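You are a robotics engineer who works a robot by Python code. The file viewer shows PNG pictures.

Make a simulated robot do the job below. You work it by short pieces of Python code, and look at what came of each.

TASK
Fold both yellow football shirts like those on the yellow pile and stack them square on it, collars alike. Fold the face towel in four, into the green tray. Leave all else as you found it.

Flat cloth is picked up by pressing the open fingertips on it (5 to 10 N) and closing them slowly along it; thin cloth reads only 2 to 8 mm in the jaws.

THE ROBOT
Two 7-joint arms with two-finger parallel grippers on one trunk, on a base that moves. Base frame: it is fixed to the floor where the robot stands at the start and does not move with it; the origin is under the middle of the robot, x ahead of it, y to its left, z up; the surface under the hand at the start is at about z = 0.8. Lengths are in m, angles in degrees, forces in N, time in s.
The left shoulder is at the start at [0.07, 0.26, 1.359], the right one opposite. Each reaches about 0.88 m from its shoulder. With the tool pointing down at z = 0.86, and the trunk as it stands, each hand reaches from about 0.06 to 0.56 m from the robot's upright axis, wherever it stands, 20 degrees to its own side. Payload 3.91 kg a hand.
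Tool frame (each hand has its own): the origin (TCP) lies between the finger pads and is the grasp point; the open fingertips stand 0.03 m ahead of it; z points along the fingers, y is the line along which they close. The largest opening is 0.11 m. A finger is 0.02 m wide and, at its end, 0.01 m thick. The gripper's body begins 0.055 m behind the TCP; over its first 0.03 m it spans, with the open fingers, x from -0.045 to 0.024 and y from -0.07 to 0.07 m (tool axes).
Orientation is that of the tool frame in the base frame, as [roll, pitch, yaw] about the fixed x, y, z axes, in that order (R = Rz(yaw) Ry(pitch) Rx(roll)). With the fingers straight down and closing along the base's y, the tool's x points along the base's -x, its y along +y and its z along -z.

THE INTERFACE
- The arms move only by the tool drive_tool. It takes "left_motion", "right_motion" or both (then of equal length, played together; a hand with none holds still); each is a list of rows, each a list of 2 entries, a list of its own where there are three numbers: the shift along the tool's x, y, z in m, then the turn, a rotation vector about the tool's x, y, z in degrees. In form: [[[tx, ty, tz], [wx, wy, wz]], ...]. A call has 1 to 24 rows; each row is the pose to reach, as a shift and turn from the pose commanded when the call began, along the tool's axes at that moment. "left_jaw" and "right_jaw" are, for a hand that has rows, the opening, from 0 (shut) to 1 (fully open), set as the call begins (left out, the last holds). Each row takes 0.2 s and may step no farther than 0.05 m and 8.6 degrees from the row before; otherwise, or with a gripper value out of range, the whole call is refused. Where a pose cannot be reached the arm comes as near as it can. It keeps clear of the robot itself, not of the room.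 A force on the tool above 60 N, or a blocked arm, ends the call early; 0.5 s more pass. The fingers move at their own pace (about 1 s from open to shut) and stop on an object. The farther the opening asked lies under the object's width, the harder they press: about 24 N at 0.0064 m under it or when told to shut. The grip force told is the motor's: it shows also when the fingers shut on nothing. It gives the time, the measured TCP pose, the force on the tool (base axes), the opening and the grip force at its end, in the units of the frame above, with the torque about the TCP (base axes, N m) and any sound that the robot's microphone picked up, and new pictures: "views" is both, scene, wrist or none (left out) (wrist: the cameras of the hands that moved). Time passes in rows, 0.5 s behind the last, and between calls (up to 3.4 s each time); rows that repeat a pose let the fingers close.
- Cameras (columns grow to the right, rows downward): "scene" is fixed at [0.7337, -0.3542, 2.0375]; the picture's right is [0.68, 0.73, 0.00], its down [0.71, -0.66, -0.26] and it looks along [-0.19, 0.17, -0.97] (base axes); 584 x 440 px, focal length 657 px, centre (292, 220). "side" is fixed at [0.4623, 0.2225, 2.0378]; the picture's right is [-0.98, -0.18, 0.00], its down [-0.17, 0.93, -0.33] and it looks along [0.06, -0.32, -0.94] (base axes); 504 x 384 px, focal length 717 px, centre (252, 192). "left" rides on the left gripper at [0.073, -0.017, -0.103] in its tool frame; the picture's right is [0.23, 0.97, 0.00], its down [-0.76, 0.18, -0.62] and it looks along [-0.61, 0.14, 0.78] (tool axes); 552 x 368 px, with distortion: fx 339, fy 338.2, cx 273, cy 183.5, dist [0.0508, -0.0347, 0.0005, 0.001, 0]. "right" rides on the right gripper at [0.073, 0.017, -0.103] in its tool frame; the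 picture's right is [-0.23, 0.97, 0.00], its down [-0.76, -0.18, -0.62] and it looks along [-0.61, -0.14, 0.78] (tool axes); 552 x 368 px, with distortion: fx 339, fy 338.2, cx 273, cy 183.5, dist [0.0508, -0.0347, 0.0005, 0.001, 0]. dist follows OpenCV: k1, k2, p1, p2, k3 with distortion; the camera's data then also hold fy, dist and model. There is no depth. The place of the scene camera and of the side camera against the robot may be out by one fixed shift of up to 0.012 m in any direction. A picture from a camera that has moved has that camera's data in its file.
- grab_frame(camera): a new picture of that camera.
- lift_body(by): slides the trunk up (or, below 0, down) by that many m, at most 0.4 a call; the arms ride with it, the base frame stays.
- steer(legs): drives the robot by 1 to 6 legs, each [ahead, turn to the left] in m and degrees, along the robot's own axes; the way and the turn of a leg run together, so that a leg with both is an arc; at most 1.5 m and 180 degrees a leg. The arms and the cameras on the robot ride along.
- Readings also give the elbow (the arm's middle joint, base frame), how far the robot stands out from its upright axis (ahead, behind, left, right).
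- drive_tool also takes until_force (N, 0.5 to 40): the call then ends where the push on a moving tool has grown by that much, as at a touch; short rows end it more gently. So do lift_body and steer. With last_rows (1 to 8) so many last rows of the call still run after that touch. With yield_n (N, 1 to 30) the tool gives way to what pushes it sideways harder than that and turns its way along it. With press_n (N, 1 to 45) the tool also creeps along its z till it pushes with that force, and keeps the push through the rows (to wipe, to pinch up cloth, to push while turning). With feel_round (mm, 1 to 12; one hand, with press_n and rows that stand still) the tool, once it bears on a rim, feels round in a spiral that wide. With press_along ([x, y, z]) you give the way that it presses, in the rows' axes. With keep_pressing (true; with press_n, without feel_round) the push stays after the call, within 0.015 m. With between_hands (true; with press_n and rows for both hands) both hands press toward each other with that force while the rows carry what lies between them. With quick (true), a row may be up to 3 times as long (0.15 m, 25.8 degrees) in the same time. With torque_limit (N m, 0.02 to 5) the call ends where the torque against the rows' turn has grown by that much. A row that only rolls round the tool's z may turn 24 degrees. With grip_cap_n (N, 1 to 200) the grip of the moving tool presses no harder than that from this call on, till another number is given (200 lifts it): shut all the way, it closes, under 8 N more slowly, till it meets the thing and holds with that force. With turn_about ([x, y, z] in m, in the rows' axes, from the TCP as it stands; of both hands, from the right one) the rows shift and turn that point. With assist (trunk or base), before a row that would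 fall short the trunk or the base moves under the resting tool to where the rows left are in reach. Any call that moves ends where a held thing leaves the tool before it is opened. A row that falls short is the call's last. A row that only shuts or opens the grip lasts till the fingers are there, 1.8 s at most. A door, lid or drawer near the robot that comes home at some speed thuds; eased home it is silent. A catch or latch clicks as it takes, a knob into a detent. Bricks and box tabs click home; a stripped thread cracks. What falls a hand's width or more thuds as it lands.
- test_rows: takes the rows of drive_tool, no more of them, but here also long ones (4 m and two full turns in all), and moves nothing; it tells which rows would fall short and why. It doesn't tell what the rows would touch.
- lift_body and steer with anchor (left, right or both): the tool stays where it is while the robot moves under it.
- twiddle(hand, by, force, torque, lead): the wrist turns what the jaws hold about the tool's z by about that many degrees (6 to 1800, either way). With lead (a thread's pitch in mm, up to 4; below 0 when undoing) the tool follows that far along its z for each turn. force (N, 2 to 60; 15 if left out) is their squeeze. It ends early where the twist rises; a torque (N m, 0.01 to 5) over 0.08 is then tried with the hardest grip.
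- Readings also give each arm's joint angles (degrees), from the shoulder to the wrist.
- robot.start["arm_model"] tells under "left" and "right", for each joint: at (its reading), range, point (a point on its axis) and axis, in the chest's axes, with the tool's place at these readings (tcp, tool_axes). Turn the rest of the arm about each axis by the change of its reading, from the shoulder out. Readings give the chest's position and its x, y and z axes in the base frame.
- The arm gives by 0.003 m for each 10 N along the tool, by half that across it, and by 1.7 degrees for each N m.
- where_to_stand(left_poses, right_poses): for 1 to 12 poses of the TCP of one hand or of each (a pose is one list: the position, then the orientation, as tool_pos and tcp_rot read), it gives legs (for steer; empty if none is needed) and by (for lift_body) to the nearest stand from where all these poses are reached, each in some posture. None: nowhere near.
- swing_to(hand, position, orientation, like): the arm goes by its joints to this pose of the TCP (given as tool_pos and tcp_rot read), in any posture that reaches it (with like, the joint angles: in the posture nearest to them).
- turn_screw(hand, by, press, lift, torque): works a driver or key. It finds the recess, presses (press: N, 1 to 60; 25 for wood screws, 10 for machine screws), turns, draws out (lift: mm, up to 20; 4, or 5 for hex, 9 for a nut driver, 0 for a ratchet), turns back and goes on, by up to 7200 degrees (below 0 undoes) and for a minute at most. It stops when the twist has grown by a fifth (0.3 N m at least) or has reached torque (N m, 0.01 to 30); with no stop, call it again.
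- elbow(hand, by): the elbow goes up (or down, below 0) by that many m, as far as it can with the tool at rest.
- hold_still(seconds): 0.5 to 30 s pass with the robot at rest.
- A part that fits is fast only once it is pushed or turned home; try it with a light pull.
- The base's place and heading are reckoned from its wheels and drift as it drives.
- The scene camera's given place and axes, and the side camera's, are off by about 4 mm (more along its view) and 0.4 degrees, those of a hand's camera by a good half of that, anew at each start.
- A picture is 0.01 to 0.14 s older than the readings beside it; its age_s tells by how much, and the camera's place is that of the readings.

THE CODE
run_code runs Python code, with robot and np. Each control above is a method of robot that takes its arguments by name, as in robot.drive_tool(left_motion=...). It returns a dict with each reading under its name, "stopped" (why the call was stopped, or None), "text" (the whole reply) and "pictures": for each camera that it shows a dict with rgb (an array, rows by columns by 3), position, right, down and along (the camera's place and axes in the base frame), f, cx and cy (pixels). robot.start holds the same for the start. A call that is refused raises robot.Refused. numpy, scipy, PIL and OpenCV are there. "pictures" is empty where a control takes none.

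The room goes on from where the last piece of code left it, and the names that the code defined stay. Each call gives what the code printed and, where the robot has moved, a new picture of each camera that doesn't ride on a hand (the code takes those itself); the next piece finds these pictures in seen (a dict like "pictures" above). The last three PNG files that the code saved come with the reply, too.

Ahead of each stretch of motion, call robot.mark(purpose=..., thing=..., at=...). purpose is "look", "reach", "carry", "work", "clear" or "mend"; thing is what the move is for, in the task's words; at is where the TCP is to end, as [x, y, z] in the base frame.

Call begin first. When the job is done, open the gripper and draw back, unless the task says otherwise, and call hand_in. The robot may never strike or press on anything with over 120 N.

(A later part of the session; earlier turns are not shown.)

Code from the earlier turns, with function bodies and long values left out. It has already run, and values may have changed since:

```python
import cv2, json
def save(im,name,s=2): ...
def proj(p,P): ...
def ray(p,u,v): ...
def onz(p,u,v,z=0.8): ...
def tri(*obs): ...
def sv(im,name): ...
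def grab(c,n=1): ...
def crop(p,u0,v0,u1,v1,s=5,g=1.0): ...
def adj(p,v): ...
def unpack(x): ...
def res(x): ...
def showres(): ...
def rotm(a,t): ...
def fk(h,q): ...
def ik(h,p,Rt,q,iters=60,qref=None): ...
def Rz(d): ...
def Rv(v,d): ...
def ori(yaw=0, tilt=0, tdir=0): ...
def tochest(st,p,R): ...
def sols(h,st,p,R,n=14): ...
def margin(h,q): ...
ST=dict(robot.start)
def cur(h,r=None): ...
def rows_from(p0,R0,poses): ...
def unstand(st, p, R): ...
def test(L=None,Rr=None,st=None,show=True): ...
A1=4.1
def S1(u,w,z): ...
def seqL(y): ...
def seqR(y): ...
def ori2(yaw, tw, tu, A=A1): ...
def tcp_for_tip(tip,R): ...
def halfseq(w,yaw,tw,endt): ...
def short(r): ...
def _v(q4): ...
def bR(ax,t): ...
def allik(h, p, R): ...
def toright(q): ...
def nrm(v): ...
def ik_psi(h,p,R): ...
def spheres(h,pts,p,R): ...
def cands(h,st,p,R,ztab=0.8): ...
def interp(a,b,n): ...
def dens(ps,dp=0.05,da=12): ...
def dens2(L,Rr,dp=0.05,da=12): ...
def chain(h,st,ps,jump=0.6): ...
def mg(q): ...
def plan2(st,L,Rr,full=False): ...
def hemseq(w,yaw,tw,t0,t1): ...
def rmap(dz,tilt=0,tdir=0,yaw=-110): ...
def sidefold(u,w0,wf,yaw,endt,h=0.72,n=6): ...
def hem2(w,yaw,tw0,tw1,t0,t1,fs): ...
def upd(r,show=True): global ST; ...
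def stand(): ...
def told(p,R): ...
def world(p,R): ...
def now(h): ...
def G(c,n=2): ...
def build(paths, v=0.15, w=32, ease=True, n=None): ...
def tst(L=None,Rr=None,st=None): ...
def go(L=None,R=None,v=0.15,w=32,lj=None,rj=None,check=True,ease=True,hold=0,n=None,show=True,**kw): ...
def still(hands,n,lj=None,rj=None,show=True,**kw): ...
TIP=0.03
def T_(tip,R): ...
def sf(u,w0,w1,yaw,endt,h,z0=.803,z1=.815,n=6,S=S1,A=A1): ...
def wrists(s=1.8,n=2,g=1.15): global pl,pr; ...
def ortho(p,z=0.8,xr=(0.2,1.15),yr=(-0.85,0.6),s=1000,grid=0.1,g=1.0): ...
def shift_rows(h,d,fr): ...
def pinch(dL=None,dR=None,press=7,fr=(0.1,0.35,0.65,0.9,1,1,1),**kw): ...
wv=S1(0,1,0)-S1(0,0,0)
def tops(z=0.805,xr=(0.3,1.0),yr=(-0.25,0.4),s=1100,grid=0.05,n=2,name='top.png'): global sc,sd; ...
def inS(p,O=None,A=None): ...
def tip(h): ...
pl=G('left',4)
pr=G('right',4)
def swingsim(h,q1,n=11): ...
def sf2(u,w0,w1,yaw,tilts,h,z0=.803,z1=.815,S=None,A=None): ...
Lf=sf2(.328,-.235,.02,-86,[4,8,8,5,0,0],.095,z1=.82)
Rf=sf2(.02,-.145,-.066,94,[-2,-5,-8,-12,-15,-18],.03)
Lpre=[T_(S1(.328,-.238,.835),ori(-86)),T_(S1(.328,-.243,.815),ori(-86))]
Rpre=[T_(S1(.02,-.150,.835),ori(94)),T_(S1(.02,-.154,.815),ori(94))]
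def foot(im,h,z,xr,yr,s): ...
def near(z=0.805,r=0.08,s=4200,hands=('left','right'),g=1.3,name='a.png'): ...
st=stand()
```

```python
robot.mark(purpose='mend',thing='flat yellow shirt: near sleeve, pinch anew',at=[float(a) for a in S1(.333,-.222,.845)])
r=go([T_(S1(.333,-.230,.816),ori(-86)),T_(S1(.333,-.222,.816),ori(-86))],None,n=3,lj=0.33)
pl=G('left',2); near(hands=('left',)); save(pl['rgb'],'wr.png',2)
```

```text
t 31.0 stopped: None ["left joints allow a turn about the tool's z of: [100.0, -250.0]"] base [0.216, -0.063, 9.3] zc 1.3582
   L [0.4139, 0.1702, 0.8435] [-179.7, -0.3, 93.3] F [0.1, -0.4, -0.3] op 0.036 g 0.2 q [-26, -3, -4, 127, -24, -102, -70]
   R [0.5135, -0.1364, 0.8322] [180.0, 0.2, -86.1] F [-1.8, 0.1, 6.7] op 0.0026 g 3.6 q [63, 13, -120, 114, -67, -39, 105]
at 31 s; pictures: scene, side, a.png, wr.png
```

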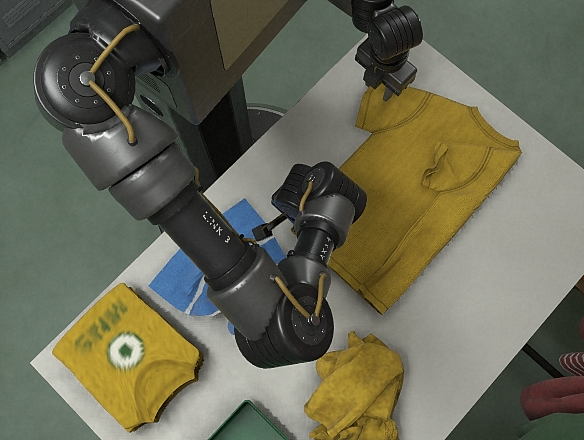

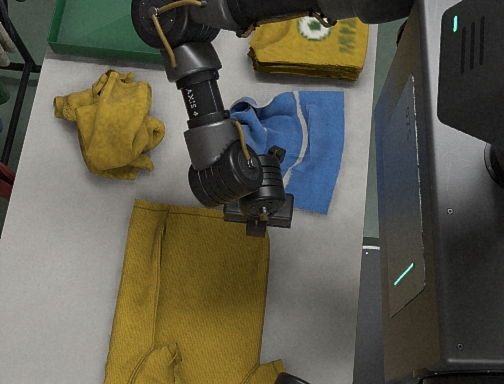

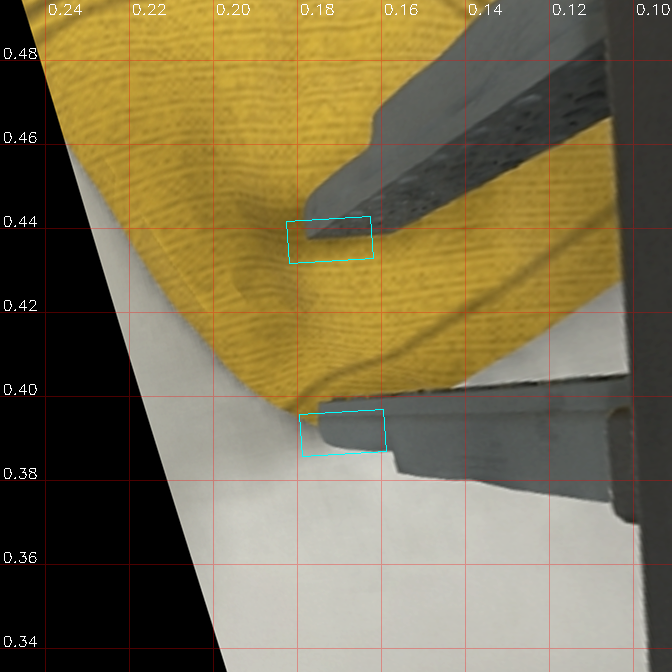

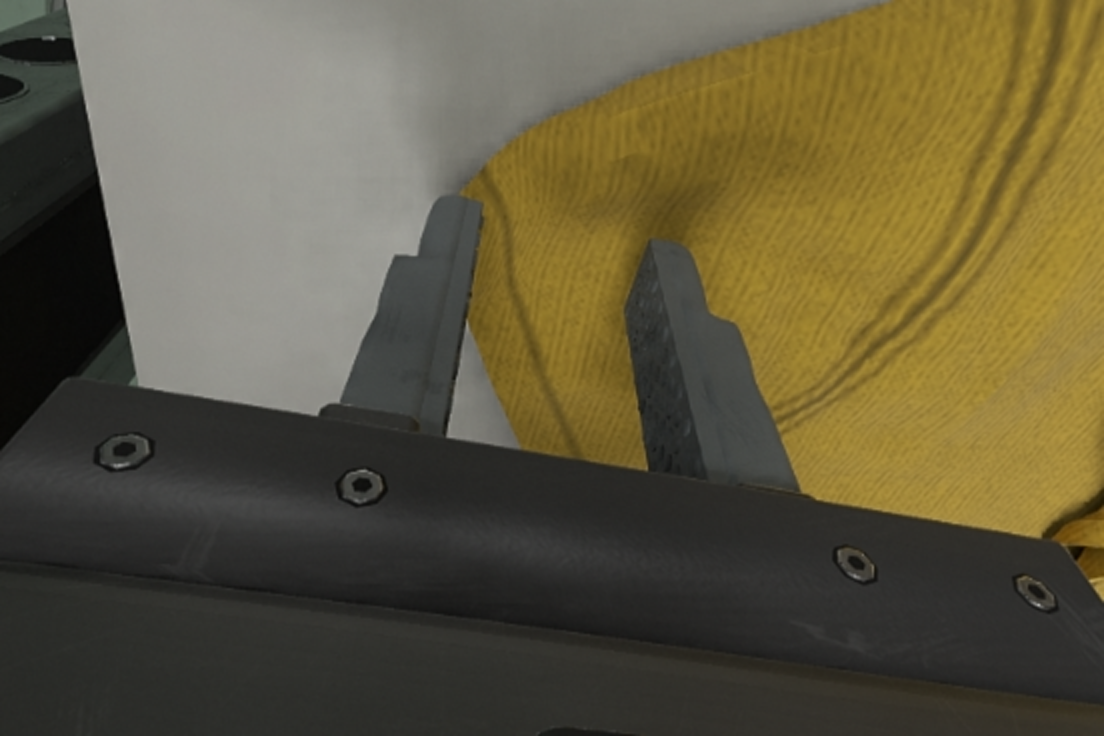

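```python
r=go([T_(S1(.332,-.214,.808),ori(-86))],None,n=1,hold=3,press_n=7.5)
r=pinch(0.006*wv,None,fr=(0.9,1,1,1))
pl=G('left',2); save(pl['rgb'],'wr.png',2); tops()
```

```text
t 32.1 stopped: None ["left joints allow a turn about the tool's z of: [90.0, -250.0]"] base [0.216, -0.063, 9.3] zc 1.3584
   L [0.4221, 0.1694, 0.8322] [179.9, 0.0, 93.3] F [-0.7, 0.9, 11.6] op 0.036 g 0.3 q [-25, -2, -5, 124, -24, -100, -69]
   R [0.5134, -0.1365, 0.8322] [-179.9, 0.2, -86.1] F [-1.2, 0.2, 6.4] op 0.0026 g 3.6 q [63, 13, -120, 114, -67, -39, 105]
t 33.1 stopped: None ["left joints allow a turn about the tool's z of: [90.0, -250.0]"] base [0.216, -0.063, 9.3] zc 1.3582
   L [0.428, 0.1698, 0.8323] [179.9, 0.1, 93.6] F [-1.1, 0.1, 8.8] op 0.004 g 13.5 q [-24, -3, -4, 124, -24, -100, -69]
   R [0.5134, -0.1365, 0.8322] [-179.9, 0.2, -86.1] F [-1.4, 0.1, 6.5] op 0.0026 g 4.0 q [63, 13, -120, 114, -67, -39, 105]
at 33 s; pictures: scene, side, wr.png, top.png
```

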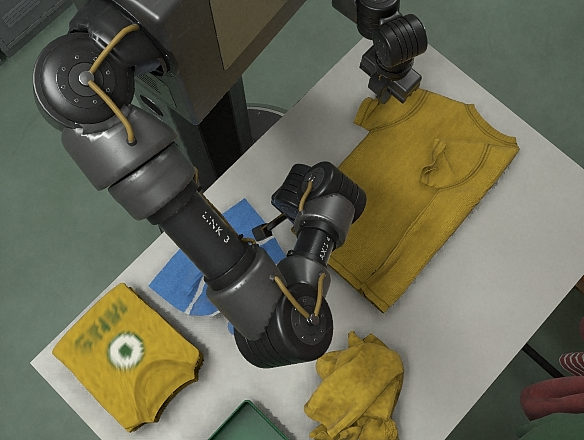

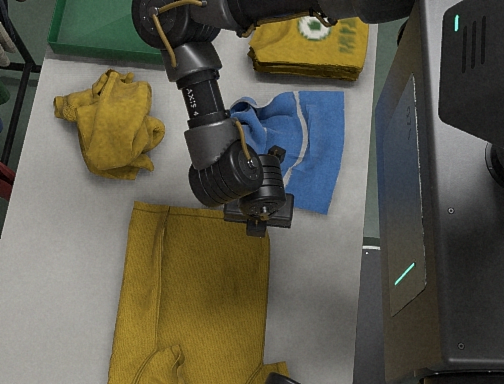

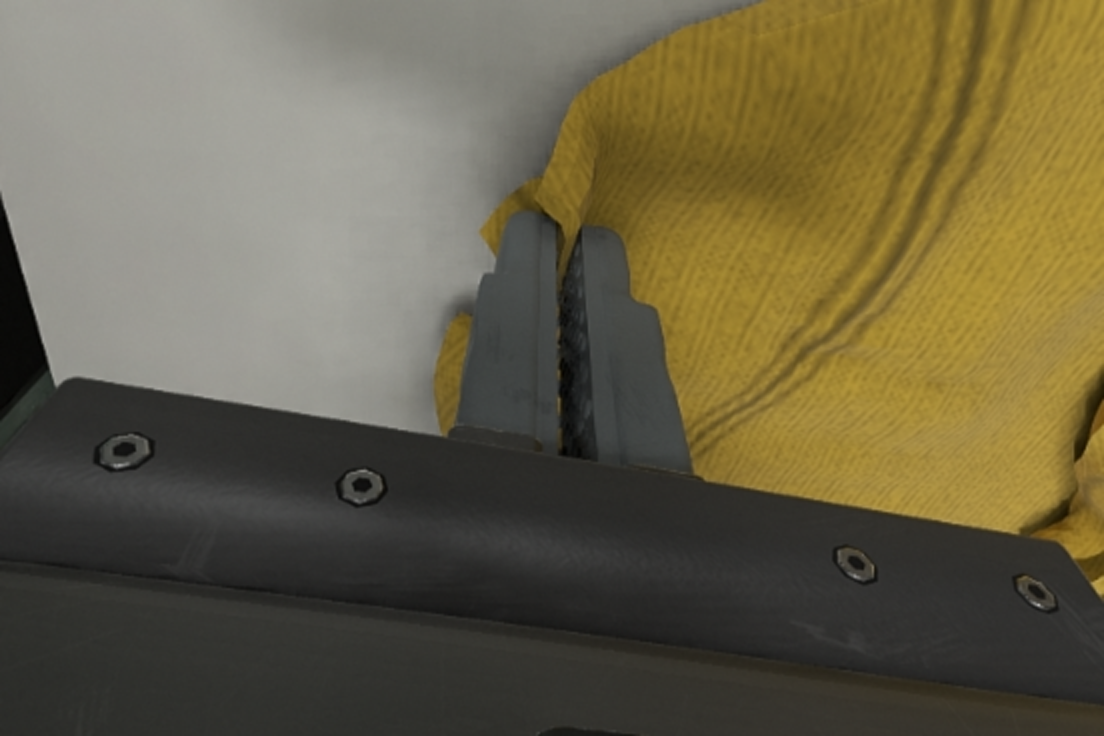

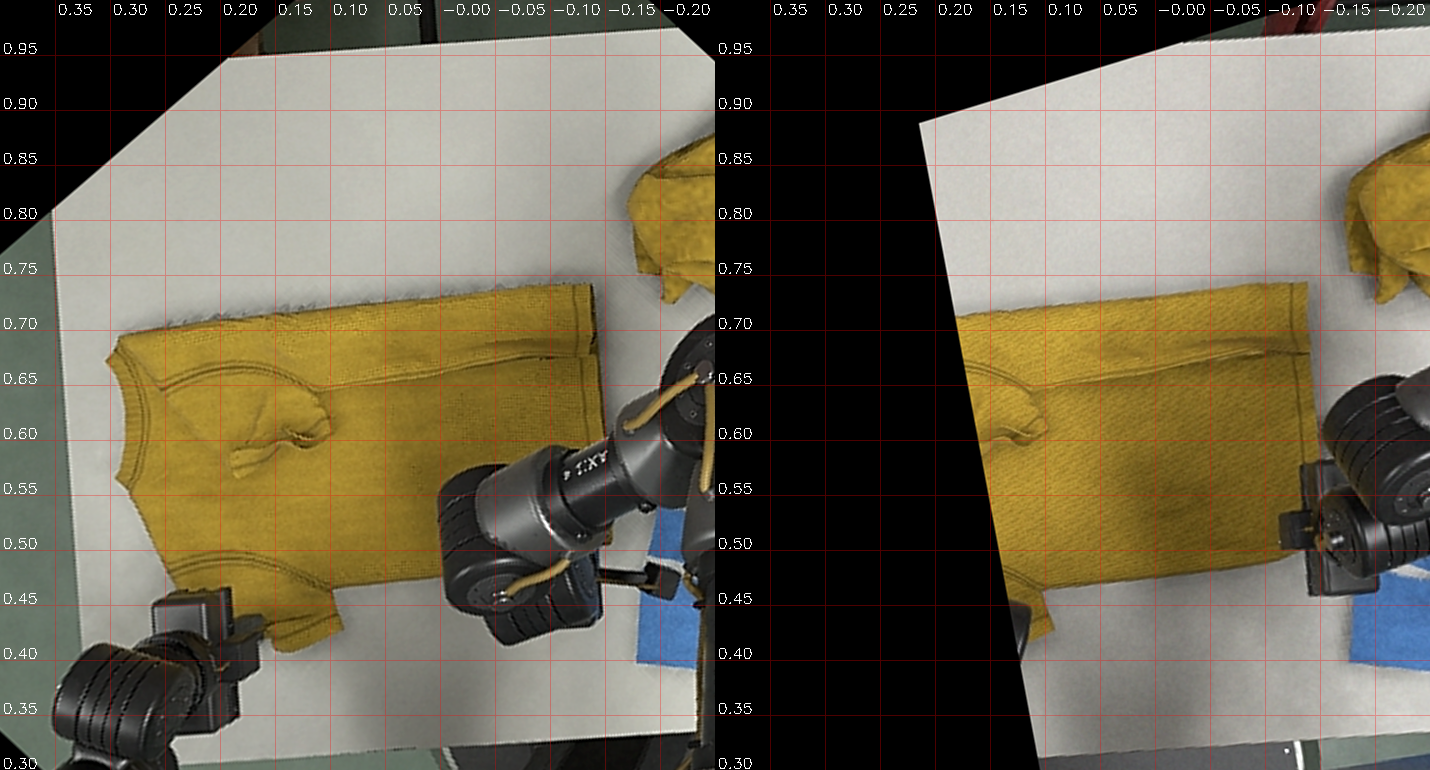

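```python
O1=np.array([0.660,-0.145]); A1=5.35
print(inS(tip('left')),inS(tip('right')))
ul=inS(tip('left'))[0]; ur=inS(tip('right'))[0]
Lf=sf2(ul,-.198,-.006,-86,[8,15,18,15,5,0],.08,z1=.822); Rf=sf2(ur,-.141,-.066,94,[-3,-7,-11,-15,-18,-20],.032,z1=.815)
robot.mark(purpose='work',thing='flat yellow shirt: fold the near side in',at=[float(a) for a in Lf[-1][0]])
r=go(Lf,Rf,v=0.11)
wrists(2); tops()
```

```text
[ 0.3355 -0.2009] [ 0.0232 -0.1417]
t 34.6 stopped: stopped in row 4 (right hand): the held thing left the tool; the commanded pose is now the measured one ["left joints allow a turn about the tool's z of: [100.0, -240.0]", "right joints allow a turn about the tool's z of: [70.0, -280.0]", 'stopped in row 4 (right hand): the held thing left the tool; the commanded pose is now the measured one'] base [0.2161, -0.063, 9.3] zc 1.3581
   L [0.4458, 0.1712, 0.8817] [170.7, 0.0, 93.7] F [0.0, -0.3, -0.2] op 0.0036 g 24.0 q [-25, -2, -5, 133, -24, -99, -69]
   R [0.5249, -0.1357, 0.853] [175.8, -0.3, -86.6] F [-0.8, 0.4, 0.1] op 0.001 g 0.1 q [66, 14, -117, 115, -68, -31, 105]
at 35 s; pictures: scene, side, wr.png, top.png
```

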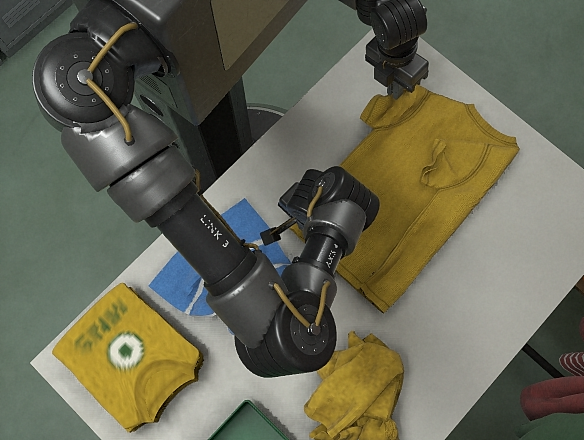

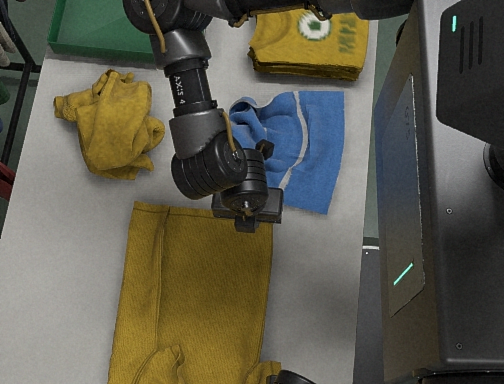

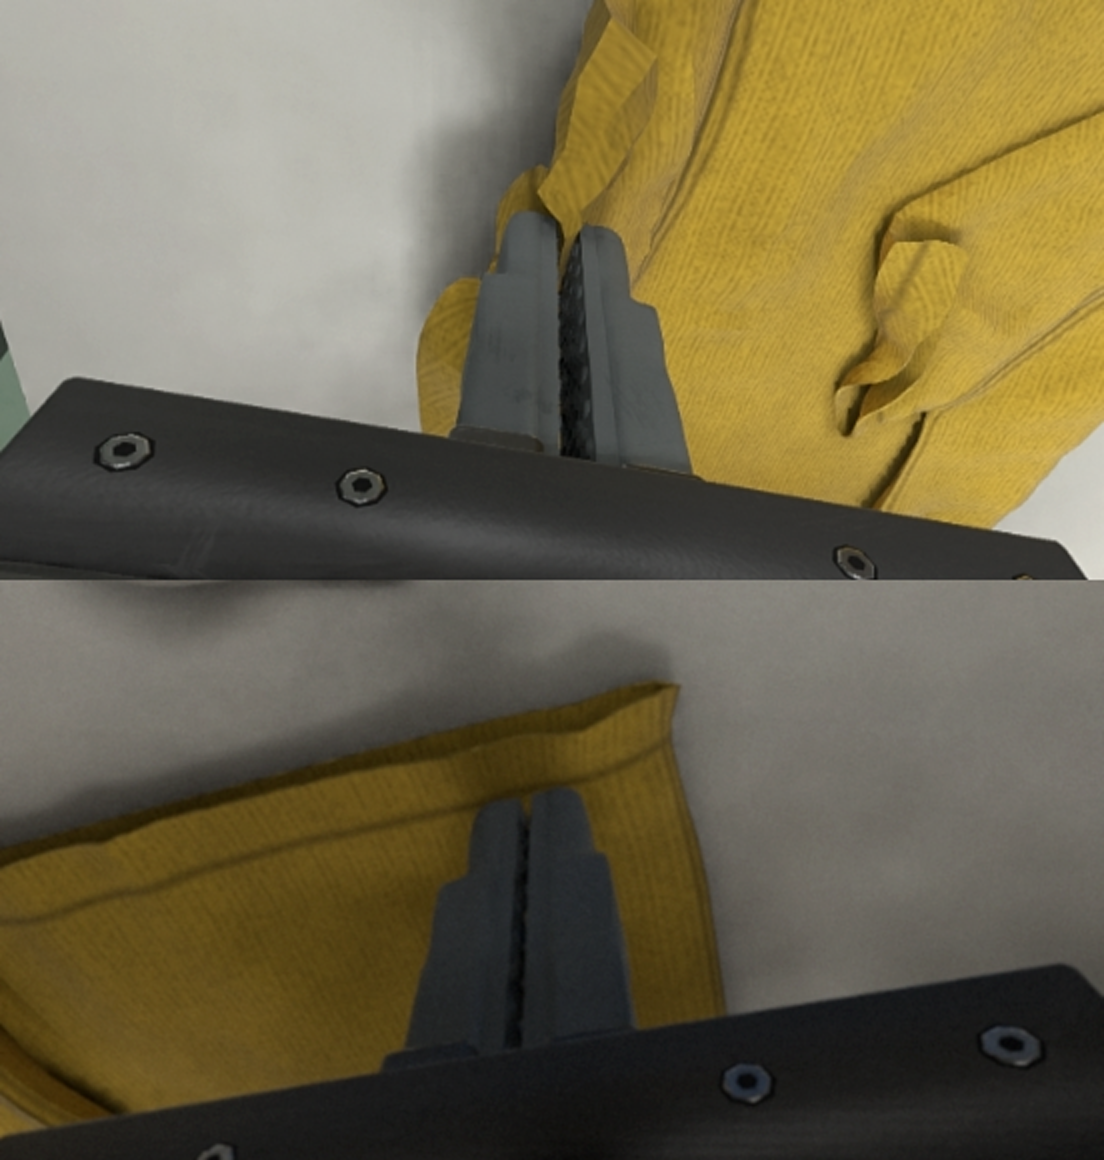

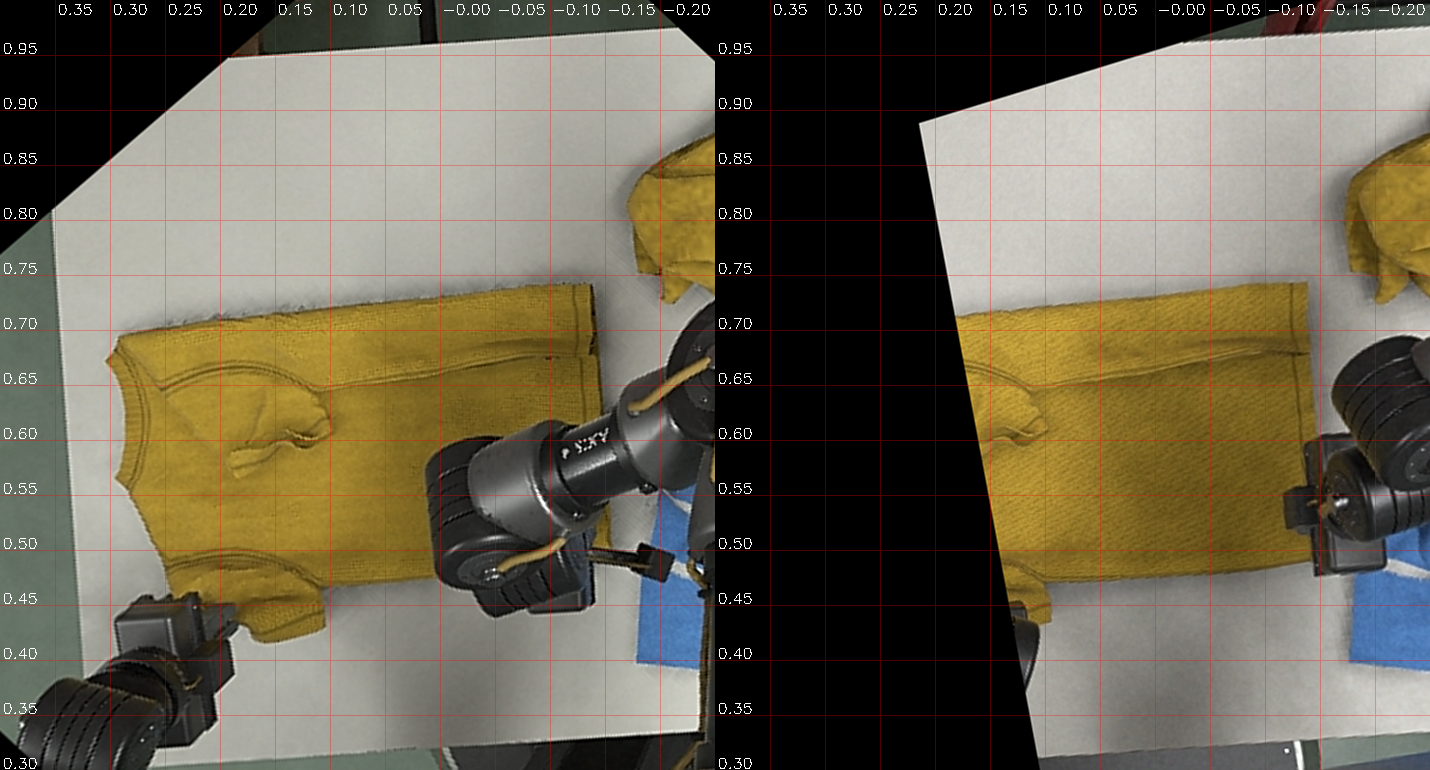

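```python
print(inS(onz(pr,680/2,(686-580)/2,0.806)),inS(onz(pr,675/2,(745-580)/2,0.806)),inS(onz(pr,700/2,(860-580)/2,0.805)))
robot.mark(purpose='mend',thing='flat yellow shirt: near hem corner, pinch anew',at=[float(a) for a in S1(.022,-.141,.832)])
r=go(None,[T_(S1(.022,-.140,.818),ori(95)),T_(S1(.022,-.140,.809),ori(95))],n=3,hold=3,rj=0.35,press_n=7)
pr=G('right',2); near(hands=('right',))
```

```text
[ 0.0044 -0.1692] [ 0.0172 -0.1664] [ 0.0504 -0.1687]
t 36.2 stopped: None ["right joints allow a turn about the tool's z of: [70.0, -280.0]"] base [0.216, -0.063, 9.3] zc 1.3582
   L [0.4457, 0.1711, 0.8815] [170.7, 0.0, 93.7] F [0.1, -0.2, -0.4] op 0.0036 g 24.2 q [-25, -2, -5, 133, -24, -99, -69]
   R [0.5147, -0.1374, 0.832] [-179.8, 0.0, -85.5] F [-0.8, -0.6, 8.0] op 0.0389 g 0.1 q [62, 13, -120, 114, -67, -39, 105]
at 36 s; pictures: scene, side, a.png
```

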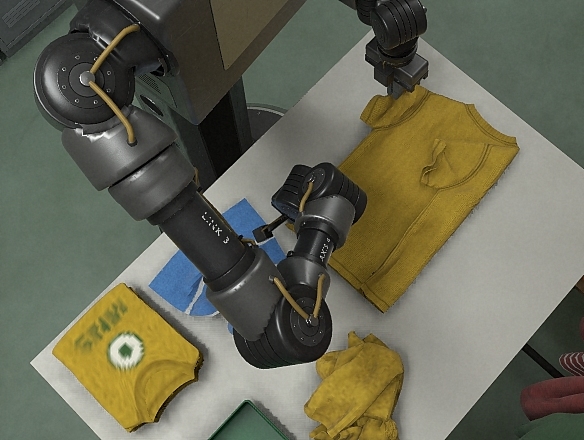

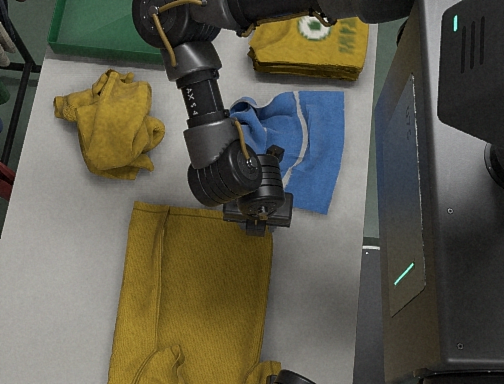

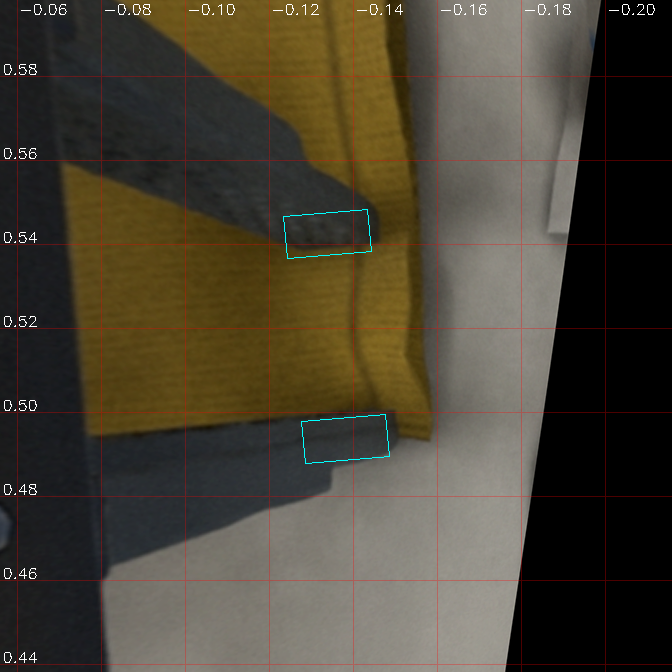

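```python
wv=S1(0,1,0)-S1(0,0,0); uv_=S1(1,0,0)-S1(0,0,0)
r=pinch(None,0.014*wv,fr=(0.7,1,1,1,1,1))
pr=G('right',2); save(pr['rgb'],'wr.png',2); tops()
```

```text
t 37.6 stopped: None ["right joints allow a turn about the tool's z of: [70.0, -280.0]"] base [0.216, -0.063, 9.3] zc 1.3582
   L [0.4456, 0.1711, 0.8816] [170.7, 0.0, 93.7] F [-0.1, -0.1, -0.5] op 0.0036 g 24.2 q [-25, -2, -5, 133, -24, -99, -69]
   R [0.529, -0.1355, 0.8321] [-179.9, -0.3, -85.2] F [-0.7, 0.2, 7.0] op 0.0043 g 8.8 q [63, 14, -119, 112, -67, -37, 102]
at 38 s; pictures: scene, side, wr.png, top.png
```

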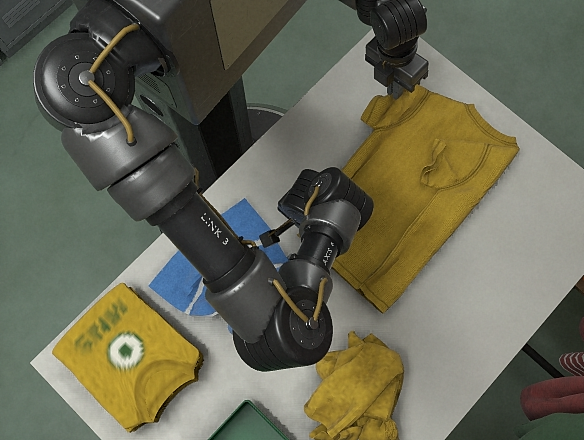

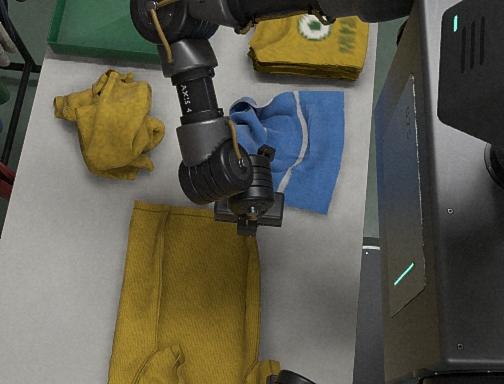

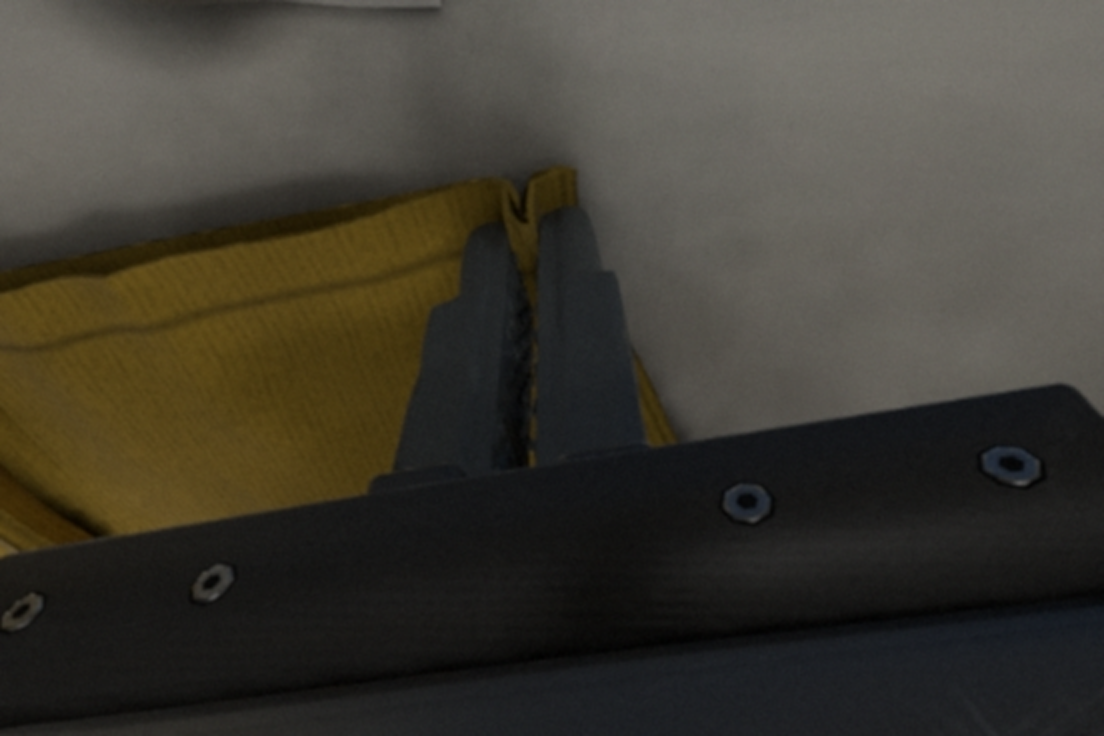

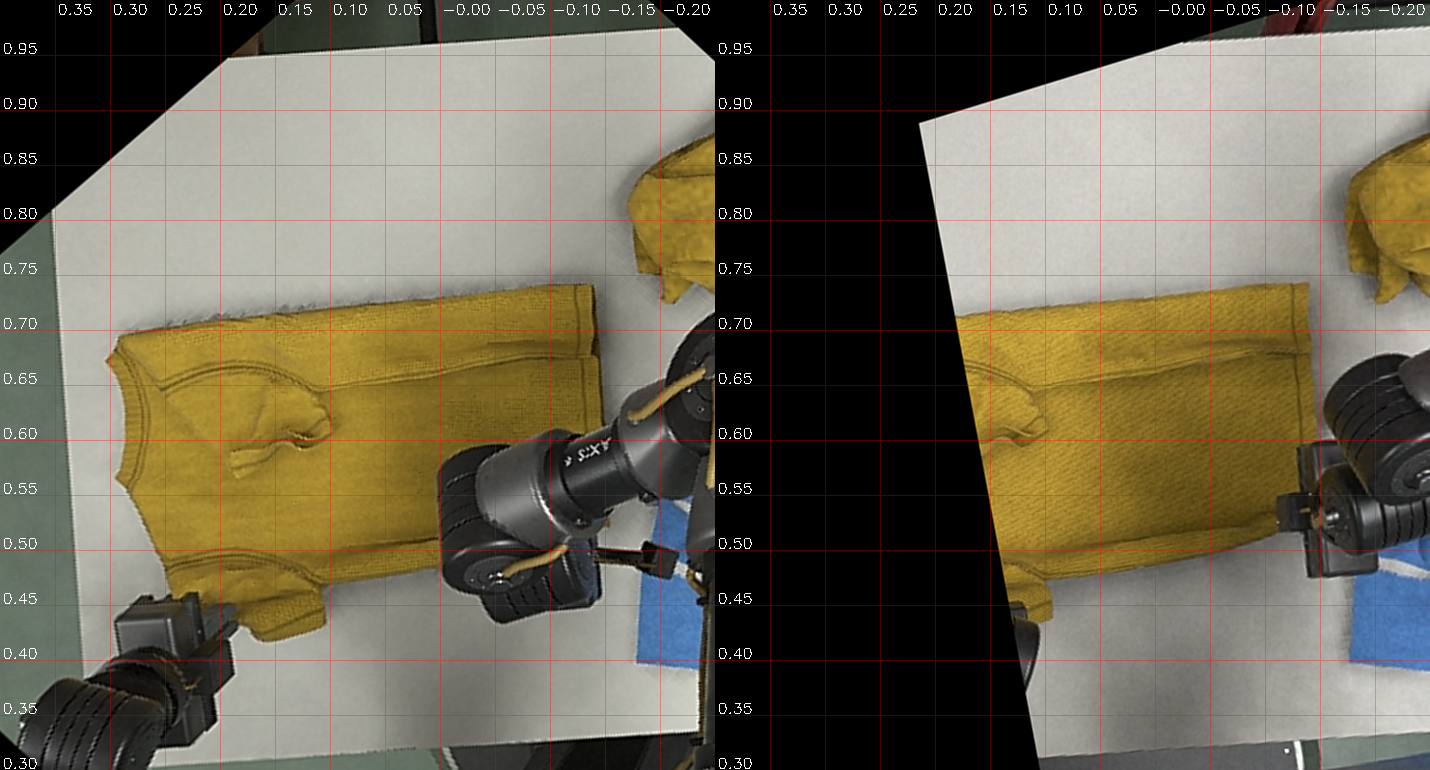

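```python
print(inS(tip('left')),inS(tip('right')))
ur=inS(tip('right'))[0]
Lf=sf2(ul,-.198,-.006,-86,[8,15,18,15,5,0],.08,z1=.822)[1:]; Rf=sf2(ur,-.126,-.072,95,[-7,-14,-21,-28,-33],.024,z1=.815)
robot.mark(purpose='work',thing='flat yellow shirt: fold the near side in',at=[float(a) for a in Lf[-1][0]])
print(tst(Lf,Rf))
r=go(Lf,Rf,v=0.10)
wrists(2); tops()
```

```text
[ 0.3353 -0.1785] [ 0.0226 -0.1261]
every row is in reach
t 40.9 stopped: None ["left joints allow a turn about the tool's z of: [40.0, -40.0]", "right joints allow a turn about the tool's z of: [110.0, -260.0]"] base [0.216, -0.063, 9.3] zc 1.3582
   L [0.6221, 0.1861, 0.8521] [179.8, 0.0, 93.7] F [-0.3, -0.3, 0.1] op 0.0036 g 24.1 q [6, -6, -3, 100, -20, -106, -73]
   R [0.5991, -0.1306, 0.8389] [147.2, 0.0, -85.9] F [-1.4, 0.6, 0.5] op 0.0036 g 24.0 q [67, 12, -113, 77, -69, 15, 70]
at 41 s; pictures: scene, side, wr.png, top.png
```

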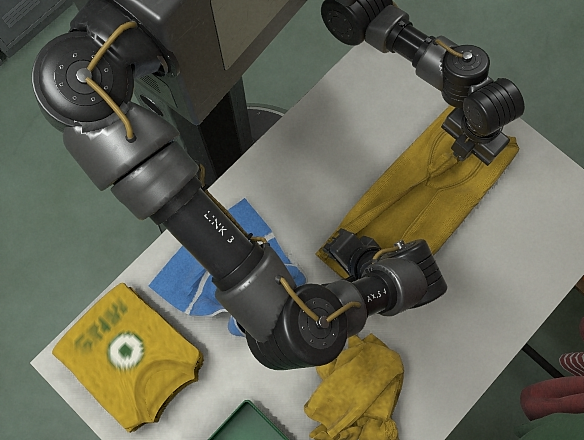

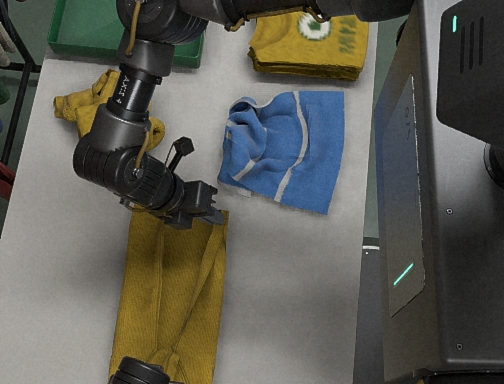

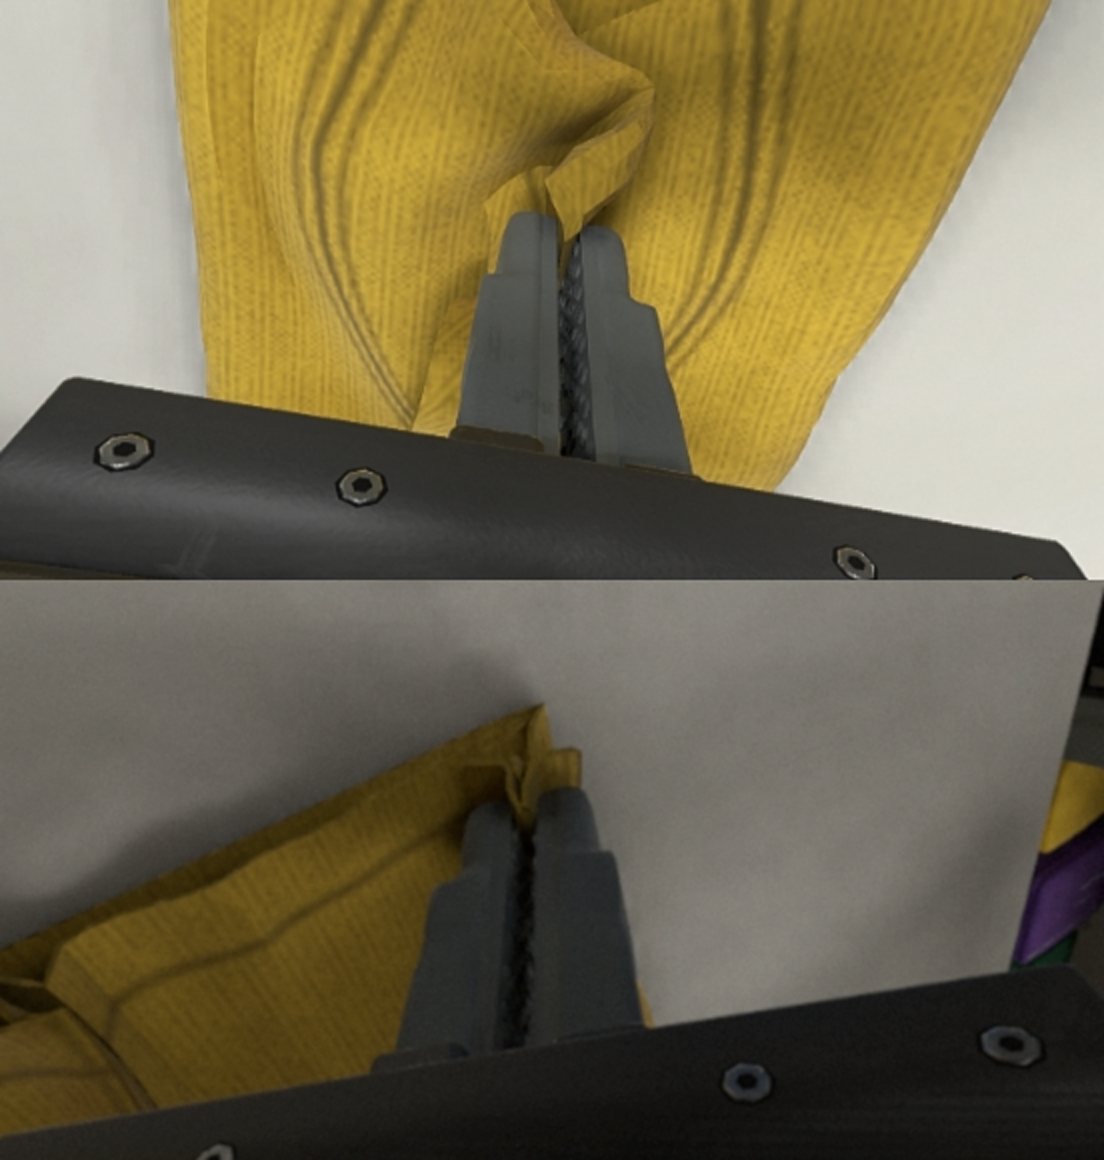

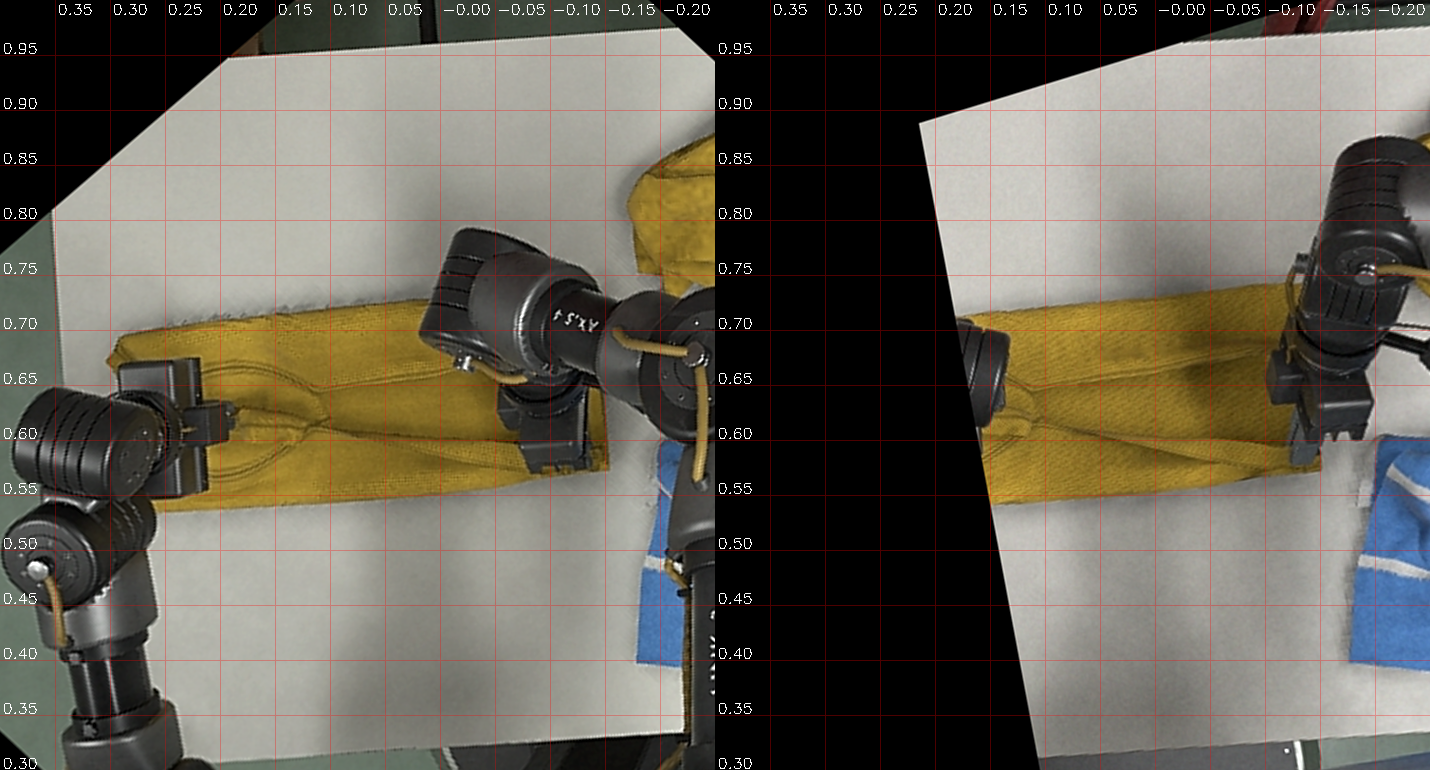

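```python
robot.mark(purpose='clear',thing='flat yellow shirt: near side',at=[float(a) for a in S1(.335,.09,.89)])
L=[T_(S1(.335,-.005,.823),ori(-86)),T_(S1(.335,.0,.822),ori(-86)),T_(S1(.335,.035,.821),ori(-86)),T_(S1(.335,.068,.821),ori(-86)),T_(S1(.32,.08,.86),ori(-86))]
Rr=[T_(S1(ur,-.072,.817),ori2(95,-24,0)),T_(S1(ur,-.066,.815),ori2(95,-12,0)),T_(S1(ur,-.036,.813),ori2(95,0,0)),T_(S1(ur,-.006,.813),ori2(95,0,0)),T_(S1(ur,.015,.86),ori2(95,0,0))]
r=go(L,Rr,v=0.08,w=30,lj=0.14,rj=0.14)
wrists(2); tops()
```

```text
t 43.9 stopped: None ["left joints allow a turn about the tool's z of: [30.0, -40.0]", "right joints allow a turn about the tool's z of: [90.0, -270.0]"] base [0.216, -0.063, 9.3] zc 1.3581
   L [0.7098, 0.1771, 0.8902] [-180.0, 0.0, 93.2] F [-0.2, -0.3, -0.3] op 0.0155 g 0.0 q [20, -8, -4, 87, -18, -108, -72]
   R [0.67, -0.1242, 0.889] [179.9, 0.2, -85.4] F [-0.2, 0.5, 0.1] op 0.0155 g 0.1 q [76, 18, -112, 99, -65, -18, 85]
at 44 s; pictures: scene, side, wr.png, top.png
```

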